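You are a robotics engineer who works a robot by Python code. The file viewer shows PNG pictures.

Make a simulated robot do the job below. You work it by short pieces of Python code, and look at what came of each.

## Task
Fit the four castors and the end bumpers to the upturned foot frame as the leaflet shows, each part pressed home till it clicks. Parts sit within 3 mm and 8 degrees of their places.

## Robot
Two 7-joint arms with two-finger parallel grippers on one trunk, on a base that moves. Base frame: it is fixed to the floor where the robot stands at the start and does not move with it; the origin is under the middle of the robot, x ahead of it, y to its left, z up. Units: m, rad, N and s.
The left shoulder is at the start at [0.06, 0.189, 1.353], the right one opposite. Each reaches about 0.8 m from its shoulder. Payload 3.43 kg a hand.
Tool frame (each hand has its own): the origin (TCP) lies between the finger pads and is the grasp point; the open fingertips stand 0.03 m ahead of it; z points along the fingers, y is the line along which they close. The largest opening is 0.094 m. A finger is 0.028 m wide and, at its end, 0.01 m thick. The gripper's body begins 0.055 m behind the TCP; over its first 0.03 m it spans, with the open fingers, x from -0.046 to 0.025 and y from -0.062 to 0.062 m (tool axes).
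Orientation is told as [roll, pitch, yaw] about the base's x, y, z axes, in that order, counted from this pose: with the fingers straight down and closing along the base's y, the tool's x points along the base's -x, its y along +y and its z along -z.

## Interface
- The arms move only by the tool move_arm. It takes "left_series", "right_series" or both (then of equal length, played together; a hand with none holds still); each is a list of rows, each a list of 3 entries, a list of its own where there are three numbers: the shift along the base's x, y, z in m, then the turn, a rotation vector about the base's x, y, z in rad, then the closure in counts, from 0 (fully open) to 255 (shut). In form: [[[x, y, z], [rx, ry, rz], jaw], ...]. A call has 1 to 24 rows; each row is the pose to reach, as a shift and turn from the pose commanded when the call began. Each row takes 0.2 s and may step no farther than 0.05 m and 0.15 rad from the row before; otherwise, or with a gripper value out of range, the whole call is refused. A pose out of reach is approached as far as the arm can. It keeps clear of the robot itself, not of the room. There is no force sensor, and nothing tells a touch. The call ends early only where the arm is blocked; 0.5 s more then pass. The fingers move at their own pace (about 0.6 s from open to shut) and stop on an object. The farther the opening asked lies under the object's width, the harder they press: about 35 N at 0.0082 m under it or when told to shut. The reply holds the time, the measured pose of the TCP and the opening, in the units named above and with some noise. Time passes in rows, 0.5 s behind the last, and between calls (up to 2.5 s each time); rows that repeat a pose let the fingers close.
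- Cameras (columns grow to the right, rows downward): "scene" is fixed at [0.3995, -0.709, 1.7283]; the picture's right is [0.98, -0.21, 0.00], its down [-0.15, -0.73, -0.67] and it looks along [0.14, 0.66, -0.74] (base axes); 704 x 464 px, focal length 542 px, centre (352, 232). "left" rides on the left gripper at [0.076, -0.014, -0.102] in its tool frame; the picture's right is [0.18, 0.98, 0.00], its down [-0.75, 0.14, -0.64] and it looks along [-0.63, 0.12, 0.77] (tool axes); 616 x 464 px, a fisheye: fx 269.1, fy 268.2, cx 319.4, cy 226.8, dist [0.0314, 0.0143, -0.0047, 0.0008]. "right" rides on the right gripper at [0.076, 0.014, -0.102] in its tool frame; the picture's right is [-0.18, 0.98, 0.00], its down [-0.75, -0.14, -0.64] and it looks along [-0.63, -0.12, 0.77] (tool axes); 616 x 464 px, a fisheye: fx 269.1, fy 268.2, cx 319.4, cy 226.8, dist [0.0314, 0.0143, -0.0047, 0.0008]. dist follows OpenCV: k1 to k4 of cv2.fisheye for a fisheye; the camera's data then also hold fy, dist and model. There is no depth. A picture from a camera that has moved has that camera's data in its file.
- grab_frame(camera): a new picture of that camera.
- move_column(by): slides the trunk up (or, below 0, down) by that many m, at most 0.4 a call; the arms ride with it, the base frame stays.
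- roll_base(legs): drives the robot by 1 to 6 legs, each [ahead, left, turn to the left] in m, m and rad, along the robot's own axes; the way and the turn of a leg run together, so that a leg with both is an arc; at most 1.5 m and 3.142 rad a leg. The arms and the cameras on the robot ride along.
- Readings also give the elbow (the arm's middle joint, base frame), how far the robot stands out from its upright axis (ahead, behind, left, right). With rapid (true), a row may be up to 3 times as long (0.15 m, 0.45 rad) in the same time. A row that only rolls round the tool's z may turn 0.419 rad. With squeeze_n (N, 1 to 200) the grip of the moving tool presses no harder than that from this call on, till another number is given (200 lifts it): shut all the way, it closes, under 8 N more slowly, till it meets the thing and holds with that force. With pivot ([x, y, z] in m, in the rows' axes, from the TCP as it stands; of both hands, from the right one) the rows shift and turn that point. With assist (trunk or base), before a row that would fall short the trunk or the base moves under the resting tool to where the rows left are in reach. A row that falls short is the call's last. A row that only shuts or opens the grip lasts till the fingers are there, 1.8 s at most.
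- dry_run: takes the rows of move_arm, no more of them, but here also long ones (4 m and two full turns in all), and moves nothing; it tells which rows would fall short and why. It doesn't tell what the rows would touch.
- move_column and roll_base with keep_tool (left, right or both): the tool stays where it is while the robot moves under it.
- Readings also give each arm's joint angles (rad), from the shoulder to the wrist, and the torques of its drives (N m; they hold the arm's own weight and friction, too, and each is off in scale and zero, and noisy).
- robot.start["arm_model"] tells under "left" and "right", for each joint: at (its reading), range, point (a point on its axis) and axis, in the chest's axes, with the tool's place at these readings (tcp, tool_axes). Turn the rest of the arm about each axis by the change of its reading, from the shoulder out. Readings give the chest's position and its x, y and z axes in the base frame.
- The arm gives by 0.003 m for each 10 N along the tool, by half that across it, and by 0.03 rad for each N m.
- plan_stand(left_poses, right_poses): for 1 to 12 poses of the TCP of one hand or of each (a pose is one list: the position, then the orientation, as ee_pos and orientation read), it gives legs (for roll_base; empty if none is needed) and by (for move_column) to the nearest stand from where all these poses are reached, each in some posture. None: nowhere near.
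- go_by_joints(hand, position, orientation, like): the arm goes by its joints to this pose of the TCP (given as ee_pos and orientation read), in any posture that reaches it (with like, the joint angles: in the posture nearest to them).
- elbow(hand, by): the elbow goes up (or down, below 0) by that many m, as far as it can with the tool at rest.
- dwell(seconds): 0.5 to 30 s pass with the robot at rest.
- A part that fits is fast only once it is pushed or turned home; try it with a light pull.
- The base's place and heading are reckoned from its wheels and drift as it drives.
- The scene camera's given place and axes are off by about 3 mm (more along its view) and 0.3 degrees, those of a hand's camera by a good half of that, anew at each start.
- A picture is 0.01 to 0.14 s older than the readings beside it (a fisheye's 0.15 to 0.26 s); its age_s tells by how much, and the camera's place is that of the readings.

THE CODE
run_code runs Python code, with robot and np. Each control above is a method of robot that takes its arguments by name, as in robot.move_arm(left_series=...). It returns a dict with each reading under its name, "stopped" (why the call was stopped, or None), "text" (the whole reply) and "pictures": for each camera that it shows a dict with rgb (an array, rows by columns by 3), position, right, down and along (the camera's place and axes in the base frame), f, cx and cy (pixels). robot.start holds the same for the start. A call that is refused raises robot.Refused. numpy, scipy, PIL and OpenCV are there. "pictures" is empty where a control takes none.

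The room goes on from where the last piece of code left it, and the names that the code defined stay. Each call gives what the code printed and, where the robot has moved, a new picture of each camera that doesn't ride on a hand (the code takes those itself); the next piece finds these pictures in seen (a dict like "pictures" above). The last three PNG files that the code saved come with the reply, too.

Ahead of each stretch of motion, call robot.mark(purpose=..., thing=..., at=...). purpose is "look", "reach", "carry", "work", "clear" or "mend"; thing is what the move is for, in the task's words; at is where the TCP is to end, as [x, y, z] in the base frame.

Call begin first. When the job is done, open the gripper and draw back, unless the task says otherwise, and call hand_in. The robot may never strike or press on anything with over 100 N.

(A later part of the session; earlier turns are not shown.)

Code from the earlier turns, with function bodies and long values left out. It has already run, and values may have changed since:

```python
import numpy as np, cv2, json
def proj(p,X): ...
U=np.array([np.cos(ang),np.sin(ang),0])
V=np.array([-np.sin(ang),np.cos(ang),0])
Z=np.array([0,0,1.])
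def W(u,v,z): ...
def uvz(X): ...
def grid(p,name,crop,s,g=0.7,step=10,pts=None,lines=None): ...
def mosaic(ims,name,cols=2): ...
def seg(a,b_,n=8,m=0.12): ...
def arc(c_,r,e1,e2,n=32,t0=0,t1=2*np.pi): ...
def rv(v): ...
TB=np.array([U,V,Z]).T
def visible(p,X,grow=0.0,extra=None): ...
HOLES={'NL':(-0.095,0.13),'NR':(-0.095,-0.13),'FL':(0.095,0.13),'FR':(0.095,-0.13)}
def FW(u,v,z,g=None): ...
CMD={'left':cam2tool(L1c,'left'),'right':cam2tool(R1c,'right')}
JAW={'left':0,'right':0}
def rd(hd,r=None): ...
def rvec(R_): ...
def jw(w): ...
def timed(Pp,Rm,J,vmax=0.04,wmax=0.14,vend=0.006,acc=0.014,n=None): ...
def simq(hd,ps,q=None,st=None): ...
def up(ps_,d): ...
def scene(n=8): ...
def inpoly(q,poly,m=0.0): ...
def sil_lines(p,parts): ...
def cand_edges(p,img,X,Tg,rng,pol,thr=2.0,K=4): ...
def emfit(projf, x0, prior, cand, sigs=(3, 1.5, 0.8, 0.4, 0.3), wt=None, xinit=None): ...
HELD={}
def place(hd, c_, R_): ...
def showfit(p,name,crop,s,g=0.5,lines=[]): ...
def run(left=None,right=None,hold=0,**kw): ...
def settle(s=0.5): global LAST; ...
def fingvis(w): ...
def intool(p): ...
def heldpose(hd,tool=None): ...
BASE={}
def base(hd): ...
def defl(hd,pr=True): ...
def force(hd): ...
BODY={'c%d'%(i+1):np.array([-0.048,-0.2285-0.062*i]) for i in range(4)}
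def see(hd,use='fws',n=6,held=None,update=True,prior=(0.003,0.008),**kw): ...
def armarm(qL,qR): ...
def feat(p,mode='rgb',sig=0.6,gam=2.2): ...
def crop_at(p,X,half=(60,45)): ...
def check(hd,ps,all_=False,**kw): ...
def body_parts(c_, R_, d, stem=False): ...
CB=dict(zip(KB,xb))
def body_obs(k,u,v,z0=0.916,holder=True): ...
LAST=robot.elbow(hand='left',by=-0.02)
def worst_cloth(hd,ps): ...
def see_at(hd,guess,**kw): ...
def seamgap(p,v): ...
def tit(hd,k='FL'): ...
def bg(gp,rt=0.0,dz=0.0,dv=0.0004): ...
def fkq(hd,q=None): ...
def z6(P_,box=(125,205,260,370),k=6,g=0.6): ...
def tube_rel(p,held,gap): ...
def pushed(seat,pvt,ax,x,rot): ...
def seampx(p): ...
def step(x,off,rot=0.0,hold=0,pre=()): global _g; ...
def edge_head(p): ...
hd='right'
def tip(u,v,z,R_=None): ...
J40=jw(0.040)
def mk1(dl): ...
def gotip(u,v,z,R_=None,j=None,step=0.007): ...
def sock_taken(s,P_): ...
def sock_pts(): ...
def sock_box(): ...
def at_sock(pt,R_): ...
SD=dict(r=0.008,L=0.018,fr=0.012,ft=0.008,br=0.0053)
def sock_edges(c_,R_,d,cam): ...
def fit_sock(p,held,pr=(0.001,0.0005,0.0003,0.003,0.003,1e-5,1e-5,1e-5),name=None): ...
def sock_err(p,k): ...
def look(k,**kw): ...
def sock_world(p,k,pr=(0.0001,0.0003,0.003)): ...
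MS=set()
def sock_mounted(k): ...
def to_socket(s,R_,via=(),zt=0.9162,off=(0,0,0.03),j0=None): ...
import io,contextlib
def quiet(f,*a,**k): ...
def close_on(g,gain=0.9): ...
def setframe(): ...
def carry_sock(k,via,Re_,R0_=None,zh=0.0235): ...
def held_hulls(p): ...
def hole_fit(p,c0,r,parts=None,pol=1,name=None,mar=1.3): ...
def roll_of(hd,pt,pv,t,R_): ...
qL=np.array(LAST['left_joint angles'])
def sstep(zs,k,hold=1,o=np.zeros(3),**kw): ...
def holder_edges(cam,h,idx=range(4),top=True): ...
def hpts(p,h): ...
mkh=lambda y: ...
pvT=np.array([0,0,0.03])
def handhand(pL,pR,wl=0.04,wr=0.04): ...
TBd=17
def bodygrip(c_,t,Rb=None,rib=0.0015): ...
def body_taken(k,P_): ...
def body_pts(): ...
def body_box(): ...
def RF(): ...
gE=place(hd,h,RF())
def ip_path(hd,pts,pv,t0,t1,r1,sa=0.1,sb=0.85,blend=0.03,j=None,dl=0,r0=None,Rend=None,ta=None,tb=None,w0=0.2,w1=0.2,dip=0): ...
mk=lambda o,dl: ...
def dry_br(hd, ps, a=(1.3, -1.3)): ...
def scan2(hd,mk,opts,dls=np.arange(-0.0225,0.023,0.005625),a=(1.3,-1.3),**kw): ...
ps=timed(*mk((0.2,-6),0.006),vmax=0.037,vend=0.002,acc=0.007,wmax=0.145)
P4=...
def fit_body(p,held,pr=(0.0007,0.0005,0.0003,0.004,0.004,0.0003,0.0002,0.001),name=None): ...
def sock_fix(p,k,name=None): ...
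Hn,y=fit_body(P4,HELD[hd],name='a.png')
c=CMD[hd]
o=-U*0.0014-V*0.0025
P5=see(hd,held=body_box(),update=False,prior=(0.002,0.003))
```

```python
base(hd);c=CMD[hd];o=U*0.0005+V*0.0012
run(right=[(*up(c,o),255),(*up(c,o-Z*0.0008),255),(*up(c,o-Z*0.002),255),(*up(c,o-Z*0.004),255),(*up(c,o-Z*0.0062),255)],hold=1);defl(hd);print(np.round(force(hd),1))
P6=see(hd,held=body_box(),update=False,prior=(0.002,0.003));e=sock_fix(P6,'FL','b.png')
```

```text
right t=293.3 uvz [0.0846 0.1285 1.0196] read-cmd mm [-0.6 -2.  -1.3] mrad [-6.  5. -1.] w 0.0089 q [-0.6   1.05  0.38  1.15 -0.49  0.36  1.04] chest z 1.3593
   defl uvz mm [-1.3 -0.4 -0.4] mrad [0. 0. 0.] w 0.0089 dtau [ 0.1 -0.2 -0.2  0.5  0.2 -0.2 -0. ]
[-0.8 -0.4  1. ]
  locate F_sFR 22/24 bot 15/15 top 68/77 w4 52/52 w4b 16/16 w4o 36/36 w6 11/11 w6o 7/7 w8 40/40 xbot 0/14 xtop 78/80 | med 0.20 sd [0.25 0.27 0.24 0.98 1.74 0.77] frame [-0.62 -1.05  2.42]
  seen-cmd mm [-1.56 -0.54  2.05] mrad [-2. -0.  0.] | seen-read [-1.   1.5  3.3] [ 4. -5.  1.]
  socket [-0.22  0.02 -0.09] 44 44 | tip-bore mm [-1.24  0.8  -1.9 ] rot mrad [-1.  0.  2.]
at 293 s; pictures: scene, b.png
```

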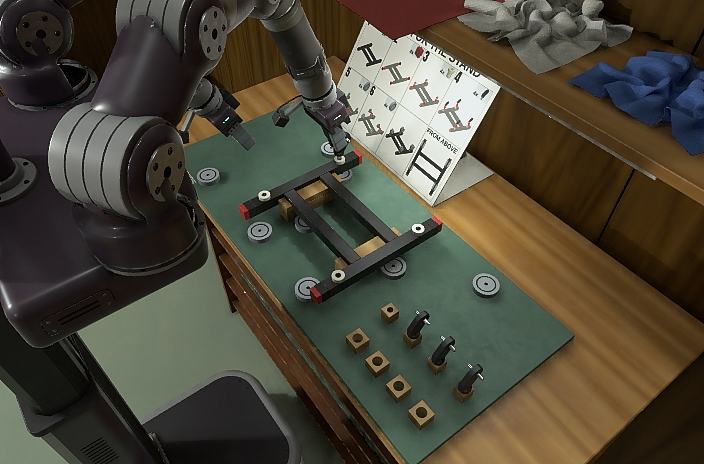

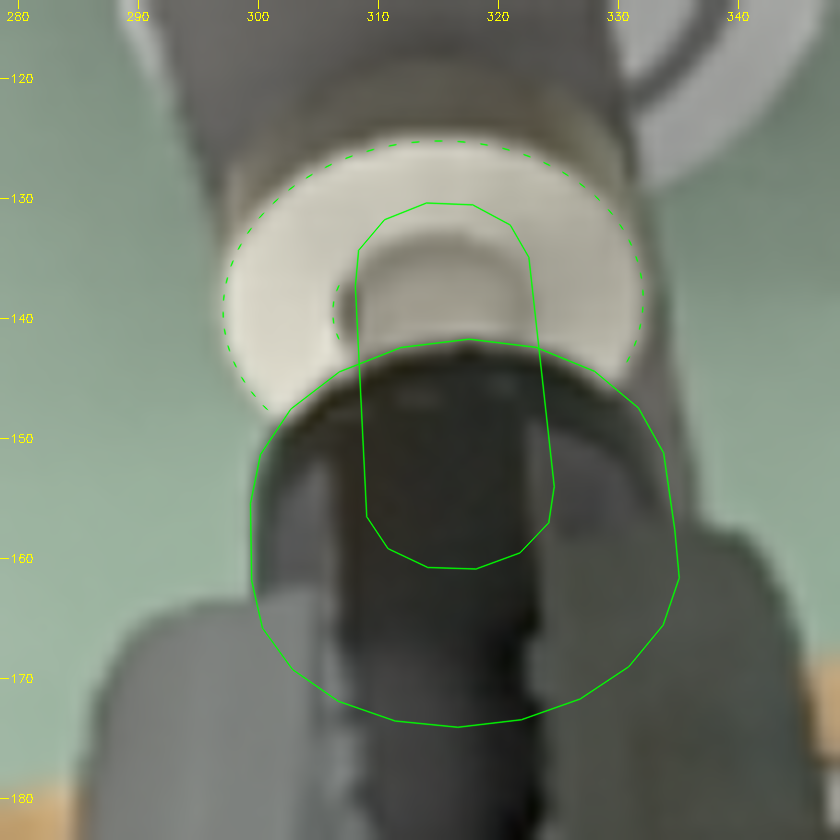

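```python
cS=CMD[hd];zc=-0.004;SL=[]
def collar_world(p,k,pr=(0.0002,0.0004,0.003),name=None):
    # collar against the socket flange, both from this picture: height of the collar over its seat
    img=feat(p);c0=FW(*HOLES[k],0.953);q=dict(p);q['held']=[];o=p['position']-c0;e1=o-Z*o[2];e1/=np.linalg.norm(e1);e2=np.cross(Z,e1)
    def f(y):
        c_=c0+TB@y[:3];L_=[arc(c_,0.0119,e1,e2,24,-1.5,1.5),arc(c_+Z*y[3]+e2*y[4],0.011,e1,e2,24,-1.4,1.4),arc(c_-Z*0.008,0.012,e1,e2,12,-0.9,0.9)];return np.concatenate([l[0] for l in L_]),np.concatenate([l[1] for l in L_])
    y=np.zeros(5);pol=np.r_[np.zeros(24),np.full(24,1),np.full(12,-1)]
    for rng,sg in((3,(1.5,1,0.6)),(1.5,(0.6,0.4,0.3))):
        X,T_=f(y);v=visible(q,X)&(pol!=0);cand=cand_edges(q,img,X[v],T_[v],rng,pol[v],thr=3);y,w,r_,sd,sc=emfit(lambda y:proj(q,f(y)[0][v]),np.zeros(5),[0.001,0.0005,0.0001,0.003,0.0003],cand,sg,xinit=y)
    return np.round(y*1e3,2),int((w>0.5).sum())
def bstep(zs,k,hold=1,o=np.zeros(3),**kw):
    with contextlib.redirect_stdout(io.StringIO()):
        run(right=[(*up(cS,o+Z*(z-zc)),255) for z in zs],hold=hold,**kw);F=force(hd);tq=np.array(LAST[hd+'_joint torques'])-BASE[hd][2]
        gs=up(cS,o+Z*(max(zs[-1]+0.0005,-0.020)-zc));p=see_at(hd,gs,held=body_box(),prior=(0.002,0.004));c_,R_=heldpose(hd,p['tool'])
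    e=(c_-FW(*HOLES[k],0.953))@TB*1e3;SL.append(p)
    print('cmd %.1f hand-seat'%((zs[-1]+0.020)*1e3),np.round(e,2),'rot',np.round(rvec(R_@RF().T)@TB*1e3),'F',np.round(F,1),'tq',np.round(tq,1),'w',LAST[hd+'_gripper_width'],'read z %.1f'%(rd(hd)[0][2]*1e3),'collar',collar_world(p,k));return e,F
robot.mark(purpose='work',thing='castor body',at=list(map(float,gE[0])))
oB=U*0.0005-V*0.0004
e,F=bstep([-0.008,-0.012,-0.016,-0.019,-0.0215,-0.0235],'FL',hold=1,o=oB)
mosaic([z6(P_,(120,195,280,355),8,0.55) for P_ in SL],'b.png',1)
```

```text
cmd -3.5 hand-seat [-0.79  0.25  1.06] rot [3. 2. 2.] F [-1.8  2.9 -7.9] tq [-1.8  4.   3.2  1.8  0.4 -0.3  0.1] w 0.0089 read z 1004.9 collar (array([ 0.22,  0.18, -0.  , -0.17,  0.07]), 30)
at 295 s; pictures: scene, b.png
```

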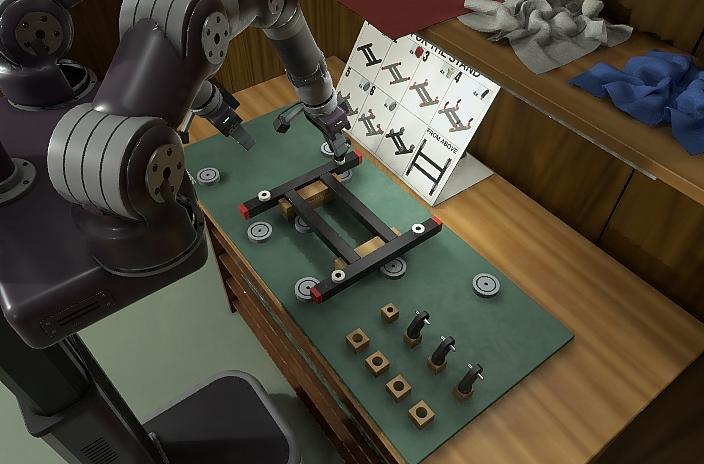

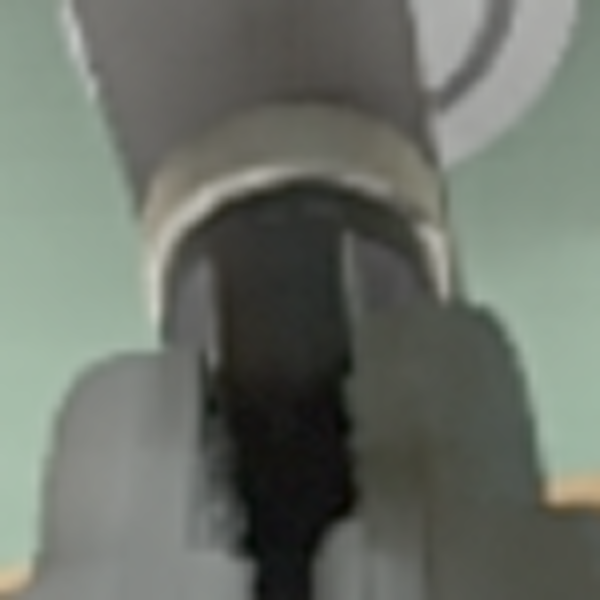

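```python
e,F=bstep([-0.0248,-0.0248,-0.0225,-0.0205,-0.0195],'FL',hold=0,o=oB)
e,F=bstep([-0.0195,-0.0183,-0.017,-0.0157,-0.0145],'FL',hold=1,o=oB,squeeze_n=2)
mosaic([z6(P_,(120,195,280,355),6,0.55) for P_ in SL],'b.png',3)
```

```text
cmd 0.5 hand-seat [-0.77  0.25  1.03] rot [3. 1. 1.] F [-0.7 -1.1 -2.1] tq [0.4 1.7 0.9 1.4 0.  0.2 0. ] w 0.0089 read z 1004.9 collar (array([ 0.19,  0.17, -0.  , -0.13,  0.07]), 31)
cmd 5.5 hand-seat [-0.66  0.06  5.06] rot [1. 1. 5.] F [-1.9 -2.3  3.4] tq [ 0.6 -0.8  0.2  0.5 -0.1  0.3 -0. ] w 0.0097 read z 1008.1 collar (array([-0.25,  0.26, -0.01,  0.65,  0.21]), 28)
at 298 s; pictures: scene, b.png
```

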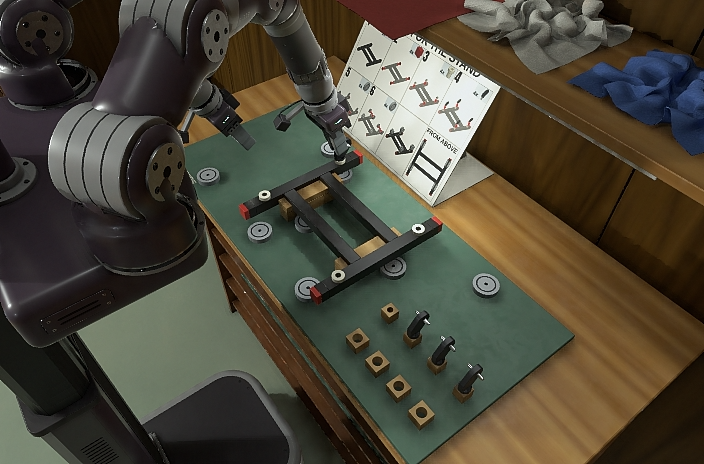

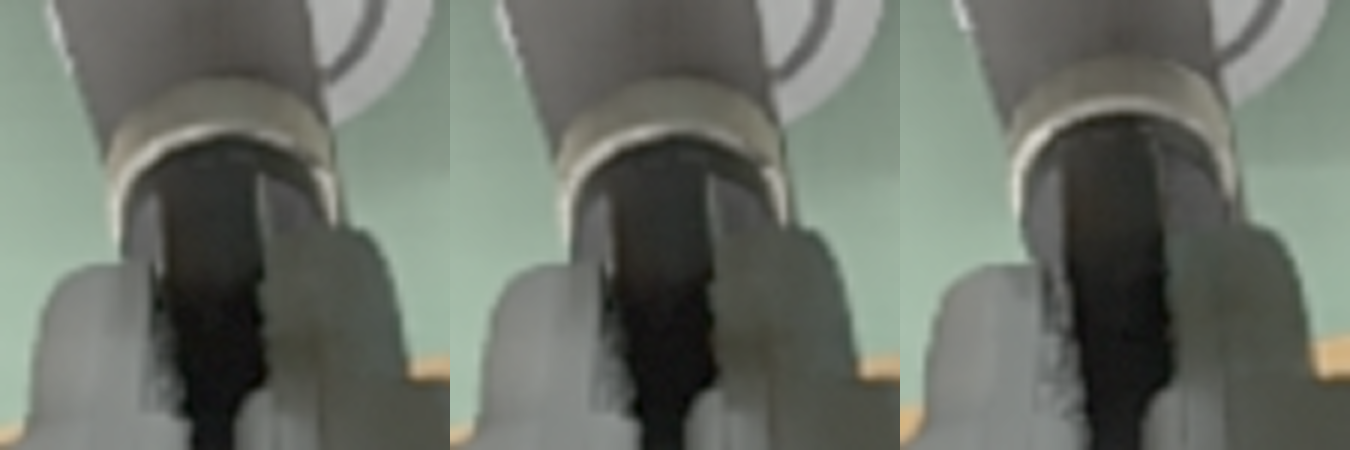

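```python
MB=set()
def body_mounted(k):
    MS.discard(k);MB.add(k);HELD.pop(hd,None);body_obs('m'+k,*HOLES[k],0.953,False)
body_mounted('FL');setframe()
CMD[hd]=(SL[-1]['tool'][0],CMD[hd][1])
gB=bodygrip(W(*BODY['c2'],0.916),0);tB=gB[0]+gB[1]@pvT;print(np.round(uvz(tB)*1e3,1));p0=CMD[hd][0]+CMD[hd][1]@pvT;z0=CMD[hd][1][:,2]
pts=[p0-z0*0.028,W(0.04,0.07,1.015),W(-0.02,-0.12,1.01),W(-0.05,-0.26,0.995),tB+Z*0.034,tB+Z*0.002]
r1=roll_of(hd,tB,pvT,0,gB[1])
mk=lambda o,dl:ip_path(hd,pts,pvT,TBd,0,r1,0.05,0.9,j=([0,0.02,0.06,1],[jw(0.030),jw(0.036),J40,J40]),dl=dl,Rend=gB[1],ta=0.06,tb=o)
ps=scan2(hd,mk,[0.35,0.5],vend=0.003,acc=0.011)
ok=check(hd,ps,all_=True);print(worst_cloth(hd,ps))
```

```text
[ -53.5 -287.   941.6]
   0.35 16 +++++++++
   0.5 16 +++++++++
  use (0.35, -6.938893903907228e-18)
    [-0.6   1.05  0.39  1.15 -0.5   0.34  1.05] 0.0 0.0
    [-0.59  0.95  0.42  1.25 -0.49  0.31  1.02] 0.0 0.0
    [-0.53  0.89  0.4   1.4  -0.3   0.26  0.77] 0.0 0.0
    [-0.46  0.86  0.38  1.5  -0.03  0.29  0.39] 0.0 0.0
    [-0.38  0.85  0.38  1.52  0.01  0.35  0.25] 0.0 0.0
    [-0.31  0.81  0.41  1.58  0.01  0.34  0.16] 0.0 0.0
    [-0.23  0.77  0.45  1.64  0.01  0.28  0.05] 0.0 0.0
    [-0.14  0.73  0.49  1.7   0.01  0.22 -0.05] 0.0 0.0
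    [-0.04  0.7   0.52  1.74  0.01  0.18 -0.15] 0.0 0.0
    [ 0.07  0.7   0.54  1.75  0.01  0.15 -0.25] 0.0 0.0
    [ 0.18  0.7   0.55  1.75  0.02  0.14 -0.33] 0.0 0.0
    [ 0.29  0.71  0.55  1.74  0.02  0.14 -0.4 ] 0.0 0.0
    [ 0.39  0.75  0.55  1.7   0.02  0.14 -0.45] 0.0 0.0
    [ 0.44  0.82  0.55  1.64  0.02  0.13 -0.46] 0.0 0.0
    [ 0.44  0.87  0.56  1.6   0.02  0.11 -0.46] 0.0 0.0
    [ 0.44  0.89  0.56  1.58  0.02  0.1  -0.46] 0.0 0.0
right rows 16 q_end [ 0.44  0.89  0.56  1.58  0.02  0.1  -0.46] maxerr 0.0000 0.000 {'cloth': 0.029} {'fing-mFLa': (7.8, 0), 'fing-mFLp': (11.7, 1), 'fing-c2a': (5.3, 14)} | every row is in reach
[40, 40, 42, 36, 29, 32, 41, 55, 77, 104, 136, 168, 199, 213, 213, 213]
at 298 s; pictures: scene
```

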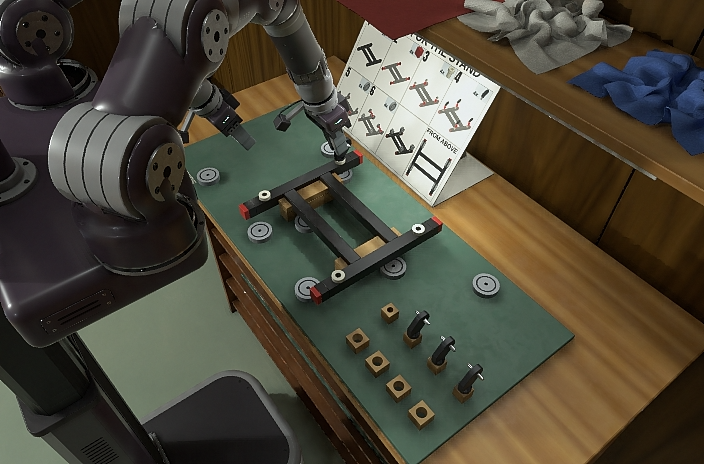

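```python
def close_on(g,gain=0.9,sq=200):
    c=CMD[hd];g=(c[0]+gain*(g[0]-c[0]),g[1])
    base(hd);run(**{hd:[(*g,JAW[hd]),(*g,JAW[hd]),(*g,255)]},squeeze_n=sq);defl(hd);print(np.round(force(hd),1))
robot.mark(purpose='reach',thing='castor body',at=list(map(float,gB[0])))
run(right=ps);settle(0.5)
P1=see(hd,fprior=(0.0002,0.0002,0.001),prior=(0.003,0.010));print('off',np.round((P1['tool'][0]+P1['tool'][1]@pvT-tB)@TB*1e3,2))
showfit(P1,'b.png',(220,90,420,290),5,g=0.55,lines=sil_lines(P1,body_parts(W(*BODY['c2'],0.916),TB,CB)))
S1=scene();c_=FW(*HOLES['FL'],0.953);b=crop_at(S1,c_+Z*0.02,(26,26));grid(S1,'c.png',b,16,g=0.6,lines=sil_lines(S1,body_parts(c_,RF(),CB)))
```

```text
right t=301.6 uvz [-0.0526 -0.2869  0.9739] read-cmd mm [0.9 0.1 0.3] mrad [-9.  6.  3.] w 0.0397 q [ 0.44  0.9   0.54  1.62 -0.12  0.09 -0.32] chest z 1.3588
  locate F_sNR 17/18 bot 25/26 hold 78/78 top 58/62 w7 30/30 w7b 12/13 w7o 15/16 xbot 18/18 xtop 53/56 | med 0.15 sd [0.13 0.11 0.13 0.85 1.76 0.57] frame [-0.55 -0.37  0.77]
  seen-cmd mm [-0.76  1.16  0.86] mrad [-9.  2.  3.] | seen-read [-0.1  0.8  0. ] [-0. -4. -0.]
off [-0.77  1.12  2.86]
at 302 s; pictures: scene, b.png, c.png
```

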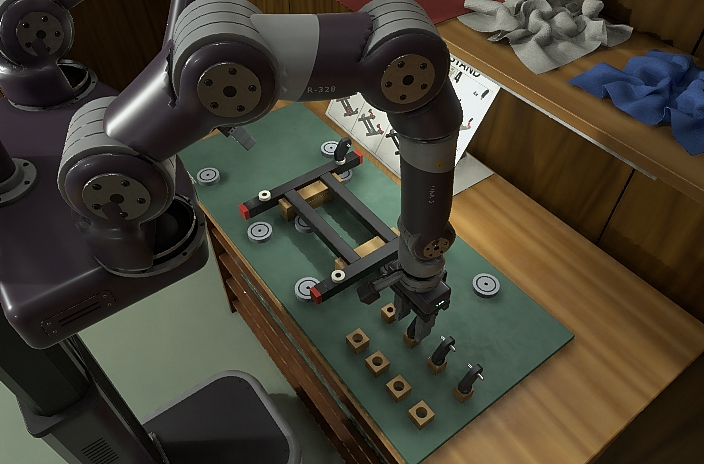

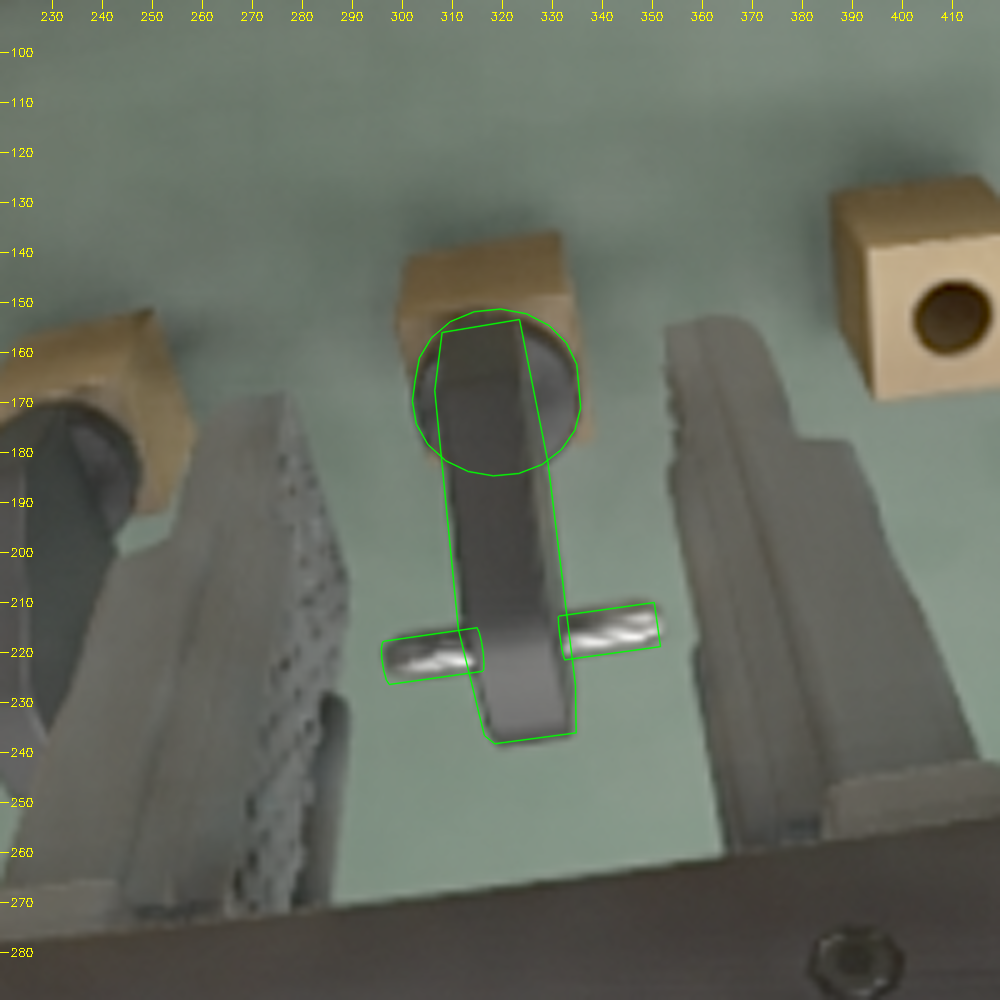

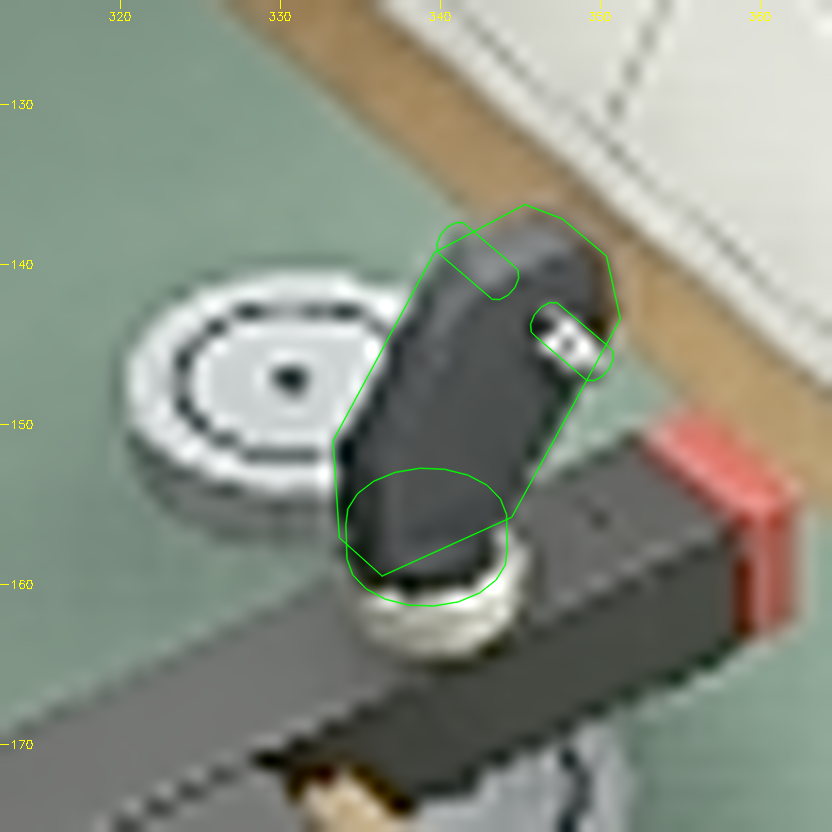

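```python
close_on((gB[0]-U*0.0003,CMD[hd][1]),1.0)
P3=see(hd,update=False,fprior=(0.0002,0.0002,0.001));print('off',np.round((P3['tool'][0]+P3['tool'][1]@pvT-tB)@TB*1e3,2))
body_taken('c2',P3);setframe();CMD[hd]=(P3['tool'][0],CMD[hd][1])
c0=heldpose(hd)[0];h=FW(*HOLES['NL'],0.953);pvH=HELD[hd][0];gE=place(hd,h,RF())
pts=[c0+Z*0.04,W(-0.053,-0.25,0.978),W(-0.058,-0.14,0.992),W(-0.088,0.09,0.994),h+Z*0.038,h+Z*0.026]
r1=roll_of(hd,h,pvH,0,gE[1])
mk=lambda o,dl:ip_path(hd,pts,pvH,0,0,r1,0.08,0.95,blend=0.02,dl=dl,Rend=gE[1],w0=0.1,w1=0.15,dip=o)
ps=scan2(hd,mk,[0,-4],vmax=0.04,vend=0.002,acc=0.007)
ok=check(hd,ps,all_=True,held=body_pts(),wmin=0.009,skip=('c2h',));print('arm-arm',min(armarm(qL,o[0]) for o in simq(hd,ps)),handhand(CMD['left'],ps[-1][:2]))
```

```text
right t=303.2 uvz [-0.0532 -0.2879  0.9717] read-cmd mm [ 0.6 -0.9  0.1] mrad [5. 5. 1.] w 0.0091 q [ 0.44  0.92  0.52  1.62 -0.06  0.09 -0.38] chest z 1.3589
   defl uvz mm [ 0.5 -0.   0.2] mrad [5. 1. 1.] w 0.0091 dtau [-0.4  0.   0.3 -0.1 -0.1  0.1 -0. ]
[ 0.3  0.9 -0.3]
  locate F_sNR 13/16 bot 21/23 hold 79/81 top 55/61 w7 30/30 w7b 12/13 w7o 15/16 xbot 18/18 xtop 52/55 | med 0.13 sd [0.12 0.11 0.13 0.83 1.74 0.56] frame [-0.44 -0.34  1.26]
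  seen-cmd mm [0.17 0.19 0.04] mrad [ 8. -3.  0.] | seen-read [-0.5  0.9 -0.1] [ 3. -7. -1.]
off [-0.19 -0.04  0.04]
held [-3.68  0.   55.64] [[-1.  0. -0.]
 [ 0.  1.  0.]
 [ 0.  0. -1.]]
   0 17 +++++++++
   -4 17 +++++++++
  use (0, -6.938893903907228e-18)
    [ 0.43  0.89  0.52  1.63 -0.09  0.09 -0.34] 0.0 0.0
    [ 0.43  0.84  0.52  1.67 -0.08  0.11 -0.36] 0.0 0.0
    [ 0.41  0.76  0.52  1.73 -0.05  0.13 -0.36] 0.0 0.0
    [ 0.33  0.69  0.53  1.8   0.    0.12 -0.35] 0.0 0.0
    [ 0.22  0.65  0.55  1.84  0.01  0.09 -0.25] 0.0 0.0
    [ 0.11  0.62  0.57  1.87  0.01  0.08 -0.13] 0.0 0.0
    [-0.02  0.6   0.57  1.89  0.01  0.08 -0.  ] 0.0 0.0
    [-0.14  0.6   0.58  1.89  0.01  0.07  0.13] 0.0 0.0
    [-0.26  0.6   0.58  1.88  0.    0.08  0.27] 0.0 0.0
    [-0.38  0.61  0.57  1.86  0.    0.11  0.41] 0.0 0.0
    [-0.5   0.63  0.55  1.82  0.    0.14  0.53] 0.0 0.0
    [-0.6   0.65  0.53  1.78  0.    0.18  0.64] 0.0 0.0
    [-0.67  0.68  0.51  1.73 -0.    0.23  0.72] 0.0 0.0
    [-0.73  0.71  0.49  1.68 -0.    0.26  0.77] 0.0 0.0
    [-0.77  0.73  0.48  1.65 -0.    0.29  0.79] 0.0 0.0
    [-0.79  0.76  0.48  1.62 -0.    0.29  0.79] 0.0 0.0
    [-0.79  0.77  0.48  1.61 -0.    0.28  0.79] 0.0 0.0
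right rows 17 q_end [-0.79  0.77  0.48  1.61 -0.    0.28  0.79] maxerr 0.0000 0.000 {} {'held-mat': (10.7, 0), 'held-msNL': (6.0, 16)} | every row is in reach
arm-arm 0.027344555557257108 0.043506489269680045
at 303 s; pictures: scene
```

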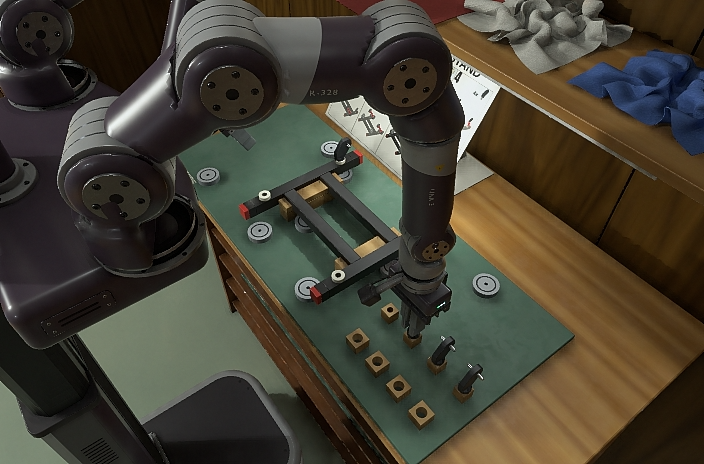

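```python
def hover_body(k,ps):
    robot.mark(purpose='carry',thing='castor body',at=list(map(float,gE[0])))
    run(right=ps);settle(0.5);MS.discard(k)
    p=see(hd,held=body_box(),prior=(0.003,0.006))
    HELD[hd],y=fit_body(p,HELD[hd],(0.0005,0.0005,0.0002,0.004,0.003,1e-5,0.0001,0.0003));return p,sock_fix(p,k,'b.png')
P4,e=hover_body('NL',ps)
```

```text
right t=307.7 uvz [-0.0985  0.1264  1.0319] read-cmd mm [ 0.9 -3.3 -2.7] mrad [3. 5. 1.] w 0.0091 q [-0.78  0.84  0.34  1.71  0.03  0.24  0.75] chest z 1.36
  locate F_sNR 24/24 bot 18/18 top 71/83 w1 52/52 w1o 20/20 w2 52/52 w2o 20/20 w3 40/40 w3b 12/14 w3o 36/36 w5 14/14 xbot 21/23 xtop 53/59 | med 0.16 sd [0.24 0.2  0.12 1.19 1.79 0.43] frame [-0.16 -0.47  0.92]
  seen-cmd mm [ 0.85 -1.54 -1.8 ] mrad [7. 3. 4.] | seen-read [-0.1  1.7  0.6] [ 4. -3.  3.]
  body fit [ 0.66 -0.17  0.05  0.7   0.27 -0.    0.01  0.04] sd [0.12 0.14 0.2  3.83 2.89 0.01 0.09 0.26] 27 34
  socket [-0.32 -0.21  0.01] 36 45 | tip-bore mm [ 1.19 -0.85  4.22] rot mrad [8. 3. 3.]
at 308 s; pictures: scene, b.png
```

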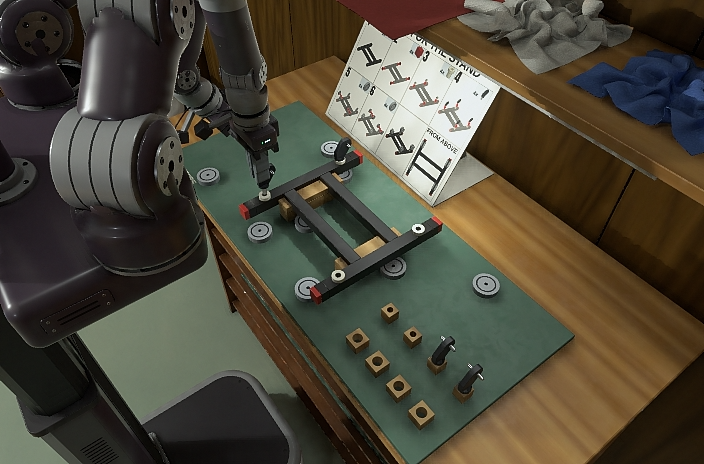

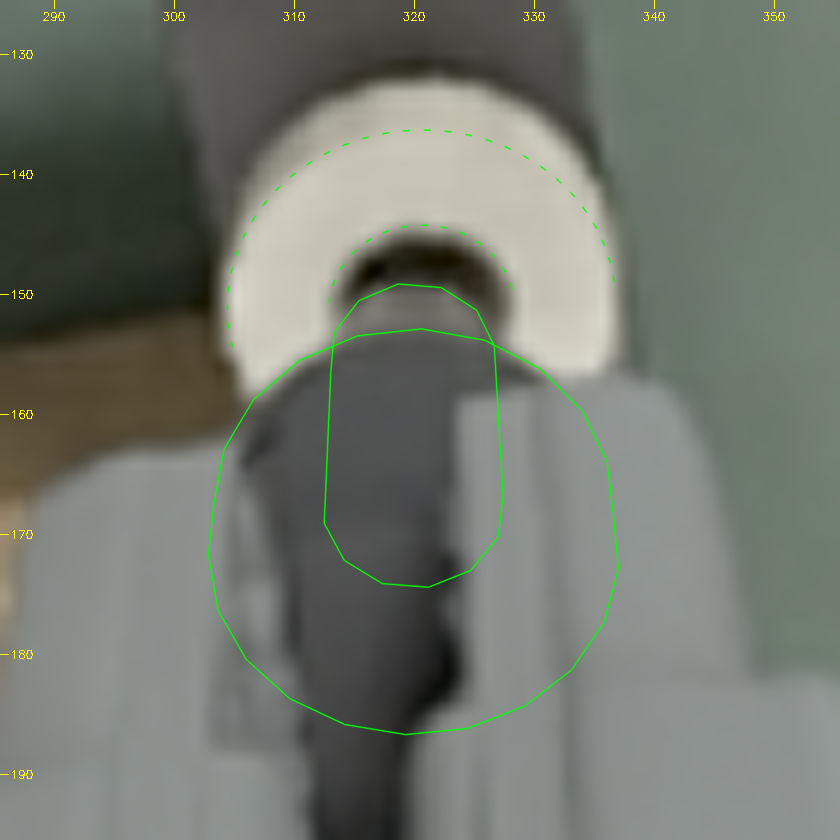

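```python
def centre_body(k,e,zt=0.0017,gain=0.85):
    c=CMD[hd];o=-TB@np.array([e[0],e[1],0])*gain;dz=e[2]-zt
    run(right=[(*up(c,o-Z*dz*s),255) for s in((0.5,1) if dz<0.005 else (0.35,0.75,1))]);settle(0.5)
    p=quiet(see,hd,held=body_box(),update=False,prior=(0.002,0.003));return p,sock_fix(p,k,'b.png')
P5,e=centre_body('NL',e)
```

```text
right t=309.1 uvz [-0.1001  0.1279  1.0298] read-cmd mm [-0.6 -0.8 -0.5] mrad [-4.  3. -3.] w 0.0091 q [-0.78  0.85  0.34  1.71  0.03  0.24  0.75] chest z 1.36
  socket [-0.46 -0.09 -0.01] 36 40 | tip-bore mm [0.06 0.35 1.49] rot mrad [8. 3. 3.]
at 310 s; pictures: scene, b.png
```

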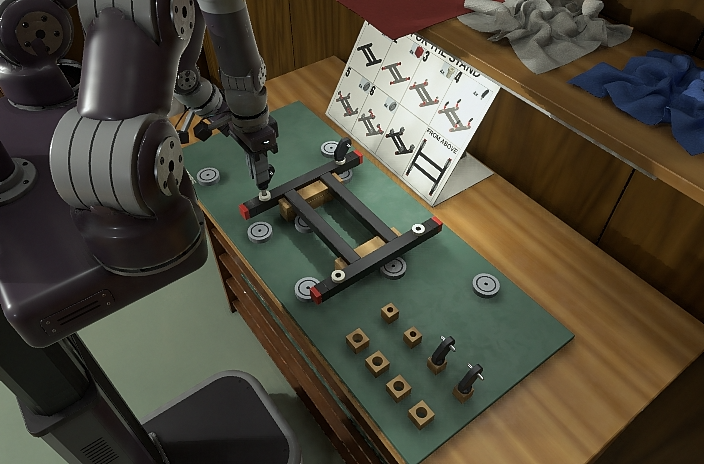

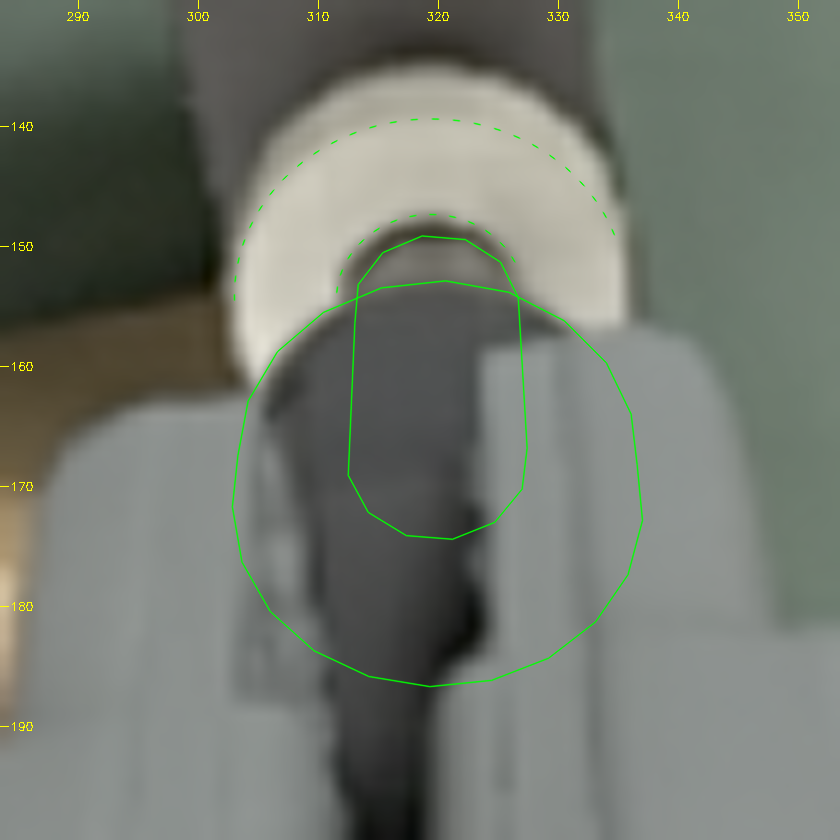

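```python
def insert_body(k,e,zp=-0.024):
    global cS,zc,SL
    base(hd);c=CMD[hd];o=-TB@np.array([e[0],e[1],0]);o=o if np.linalg.norm(o)>0.0005 else 0*o
    run(right=([(*up(c,o),255)] if np.linalg.norm(o)>0 else [])+[(*up(c,o-Z*x),255) for x in(e[2]*0.6,e[2]+0.0012,e[2]+0.0045)]);d=defl(hd);F=force(hd);print(np.round(F,1))
    cS=CMD[hd];zc=-0.0045;SL=[]
    if d[2]<0.0025 and F[2]>-4.5:
        robot.mark(purpose='work',thing='castor body',at=list(map(float,gE[0])))
        r=bstep([-0.008,-0.012,-0.016,-0.019,-0.0215,zp],k,hold=1)
        mosaic([z6(P_,(125,200,280,355),8,0.55) for P_ in SL],'b.png',1);return r
insert_body('NL',e)
```

```text
right t=310.5 uvz [-0.0996  0.1282  1.0267] read-cmd mm [ 0.  -0.5  2.4] mrad [-6.  3. -4.] w 0.0091 q [-0.78  0.87  0.34  1.7   0.02  0.24  0.77] chest z 1.36
   defl uvz mm [0.8 0.2 2.9] mrad [-2. -0. -1.] w 0.0091 dtau [-1.1  0.8  0.  -0.4  0.2 -0.4 -0.1]
[-0.9  3.3 -3.4]
at 311 s; pictures: scene
```

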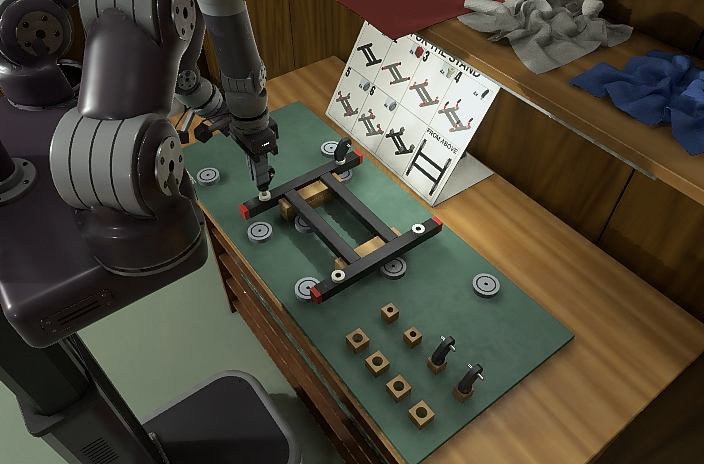

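```python
settle(0.5);defl(hd);print(np.round(force(hd),1))
P6=quiet(see,hd,held=body_box(),update=False,prior=(0.002,0.003));e=sock_fix(P6,'NL','b.png')
```

```text
defl uvz mm [0.7 0.2 2.8] mrad [-2. -0.  0.] w 0.0091 dtau [-0.7  0.2 -0.3 -0.2  0.1 -0.2 -0. ]
[-0.6  1.9 -1. ]
  socket [-0.51  0.07 -0.  ] 14 25 | tip-bore mm [ 0.35  0.52 -3.18] rot mrad [5. 2. 2.]
at 311 s; pictures: scene, b.png
```

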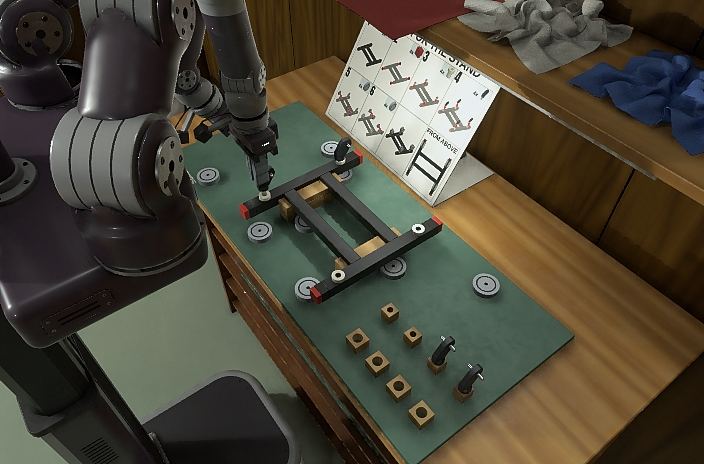

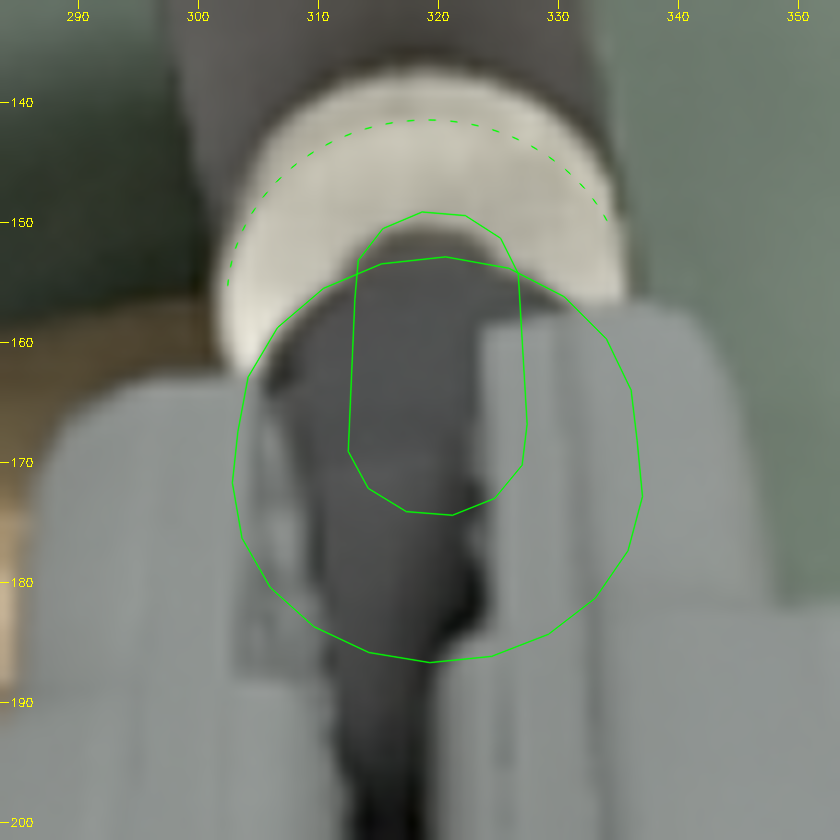

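```python
robot.mark(purpose='work',thing='castor body',at=list(map(float,gE[0])))
oB=-U*0.0004-V*0.0005
e,F=bstep([-0.008,-0.012,-0.016,-0.019,-0.022,-0.0245],'NL',hold=1,o=oB)
mosaic([z6(P_,(125,200,280,355),8,0.55) for P_ in SL],'b.png',1)
```

```text
cmd -4.5 hand-seat [ 0.01 -0.08 -0.03] rot [7. 2. 3.] F [-0.3  2.1 -9.2] tq [-0.6  3.2  1.3  0.5  0.3 -0.4  0. ] w 0.0091 read z 1008.7 collar (array([ 0.1 , -0.11,  0.  , -0.99,  0.08]), 15)
at 313 s; pictures: scene, b.png
```

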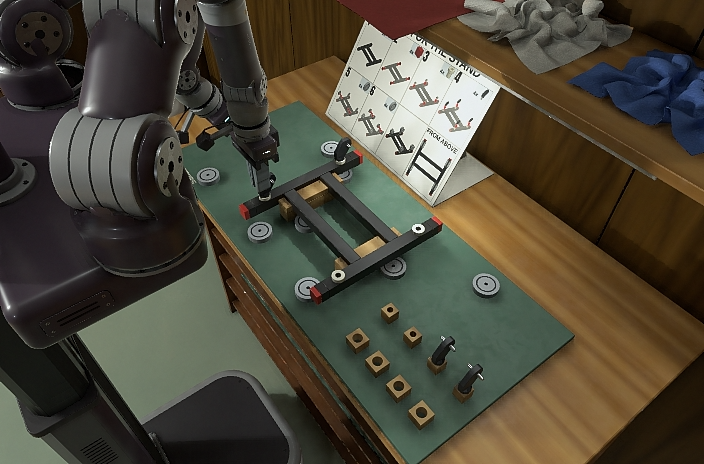

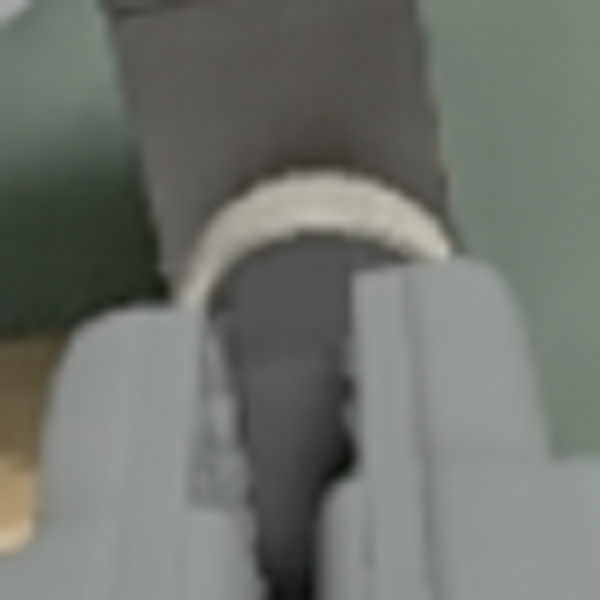

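```python
def pull_body(k,zp,zn,o):
    bstep([zp,zp,zp+0.55*(zn-zp),zn],k,hold=0,o=o)
    bstep([zn+x for x in(0,0.0013,0.0027,0.0041,0.0055)],k,hold=1,o=o,squeeze_n=2)
    mosaic([z6(P_,(125,200,280,355),6,0.55) for P_ in SL[-3:]],'b.png',3)
    S1=scene();c_=FW(*HOLES[k],0.953);b=crop_at(S1,c_+Z*0.015,(24,24));grid(S1,'c.png',b,14,g=0.6,lines=sil_lines(S1,body_parts(c_,RF(),CB)[:1]))
pull_body('NL',-0.0255,-0.0203,oB)
```

```text
cmd -0.3 hand-seat [ 0.07  0.01 -0.04] rot [7. 1. 2.] F [-2.4  0.6  1.5] tq [-0.8 -0.   0.1  0.6  0.2  0.2  0. ] w 0.0091 read z 1008.7 collar (array([ 0.16, -0.02,  0.  , -1.05,  0.11]), 15)
cmd 5.2 hand-seat [-0.6  -0.15  4.58] rot [9. 0. 2.] F [ 4.1 -3.2  0.9] tq [ 1.9 -0.5 -0.6 -0.4 -0.2  0.   0. ] w 0.01 read z 1014.2 collar (array([ 0.54, -0.17,  0.  , -1.96, -0.06]), 20)
at 315 s; pictures: scene, b.png, c.png
```

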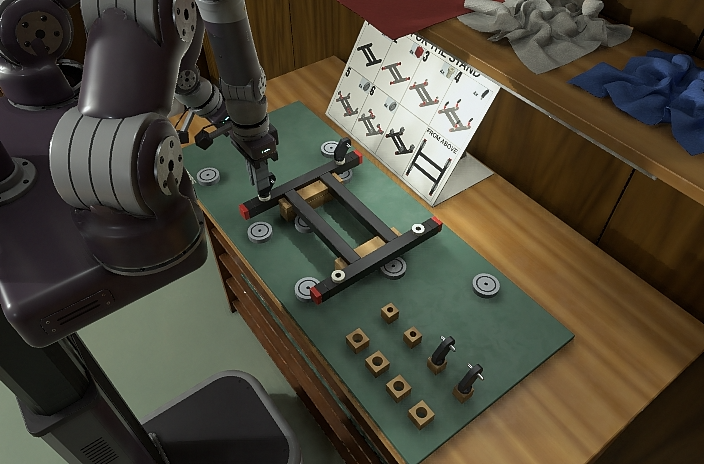

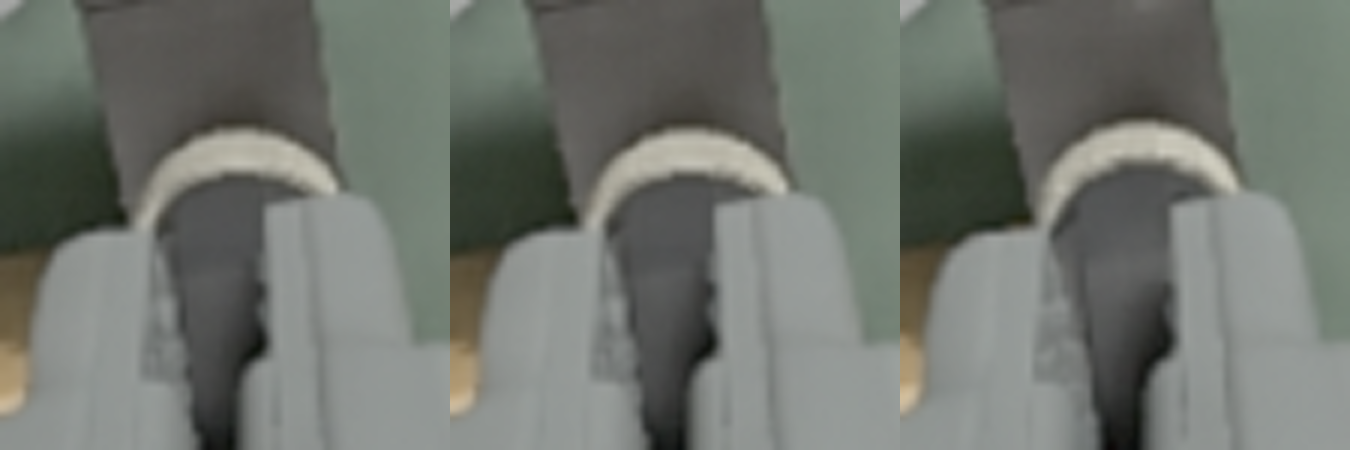

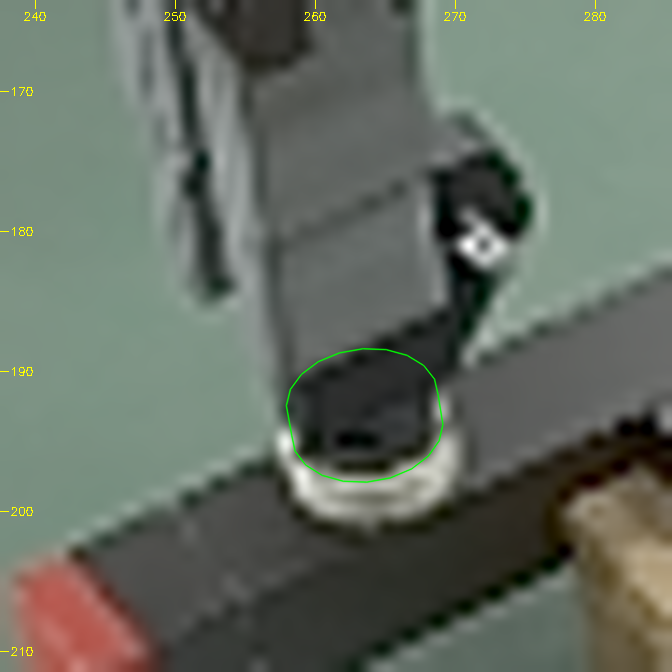

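```python
body_mounted('NL');setframe();CMD[hd]=(SL[-1]['tool'][0],CMD[hd][1])
def to_body(k,via,rise=0.028):
    global gB,tB
    gB=bodygrip(W(*BODY[k],0.916),0);tB=gB[0]+gB[1]@pvT;p0=CMD[hd][0]+CMD[hd][1]@pvT;z0=CMD[hd][1][:,2]
    pts=[p0-z0*rise]+[W(*v) for v in via]+[tB+Z*0.034,tB+Z*0.002];r1=roll_of(hd,tB,pvT,0,gB[1])
    mk=lambda o,dl:ip_path(hd,pts,pvT,0,0,r1,0.05,0.9,j=([0,0.02,0.06,1],[jw(0.030),jw(0.036),J40,J40]),dl=dl,Rend=gB[1],blend=0.02)
    return scan2(hd,mk,[0],vend=0.003,acc=0.011)
def at_body(k,ps):
    robot.mark(purpose='reach',thing='castor body',at=list(map(float,gB[0])))
    run(right=ps);settle(0.5)
    p=see(hd,fprior=(0.0002,0.0002,0.001),prior=(0.003,0.010));print('off',np.round((p['tool'][0]+p['tool'][1]@pvT-tB)@TB*1e3,2))
    showfit(p,'b.png',(240,110,400,270),5,g=0.55,lines=sil_lines(p,body_parts(W(*BODY[k],0.916),TB,CB)));return p
ps=to_body('c3',[(-0.092,0.07,1.018),(-0.07,-0.14,1.01),(-0.055,-0.31,0.99)],0.031)
ok=check(hd,ps,all_=True)
```

```text
0 17 +++++++++
  use (0, -6.938893903907228e-18)
    [-0.78  0.86  0.37  1.69  0.04  0.22  0.75] 0.0 0.0
    [-0.76  0.79  0.37  1.74  0.03  0.24  0.73] 0.0 0.0
    [-0.68  0.74  0.41  1.8   0.03  0.19  0.66] 0.0 0.0
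    [-0.59  0.7   0.45  1.85  0.02  0.14  0.57] 0.0 0.0
    [-0.48  0.67  0.49  1.89  0.02  0.09  0.46] 0.0 0.0
    [-0.37  0.64  0.53  1.91  0.03  0.06  0.32] 0.0 0.0
    [-0.24  0.62  0.57  1.91  0.05  0.04  0.17] 0.0 0.0
    [-0.11  0.6   0.61  1.9   0.06  0.04  0.02] 0.0 0.0
    [ 0.01  0.59  0.63  1.87  0.05  0.05 -0.11] 0.0 0.0
    [ 0.14  0.61  0.64  1.83  0.04  0.06 -0.24] 0.0 0.0
    [ 0.25  0.63  0.64  1.79  0.03  0.08 -0.35] 0.0 0.0
    [ 0.36  0.67  0.62  1.73  0.02  0.12 -0.45] 0.0 0.0
    [ 0.46  0.72  0.59  1.67  0.01  0.17 -0.54] 0.0 0.0
    [ 0.54  0.78  0.56  1.59  0.01  0.21 -0.6 ] 0.0 0.0
    [ 0.59  0.85  0.54  1.52  0.01  0.23 -0.6 ] 0.0 0.0
    [ 0.59  0.91  0.54  1.48  0.01  0.21 -0.6 ] 0.0 0.0
    [ 0.59  0.93  0.54  1.47  0.01  0.2  -0.6 ] 0.0 0.0
right rows 17 q_end [ 0.59  0.93  0.54  1.47  0.01  0.2  -0.6 ] maxerr 0.0000 0.000 {} {'fing-mNLa': (7.9, 0), 'fing-c3a': (5.3, 15)} | every row is in reach
at 315 s; pictures: scene
```

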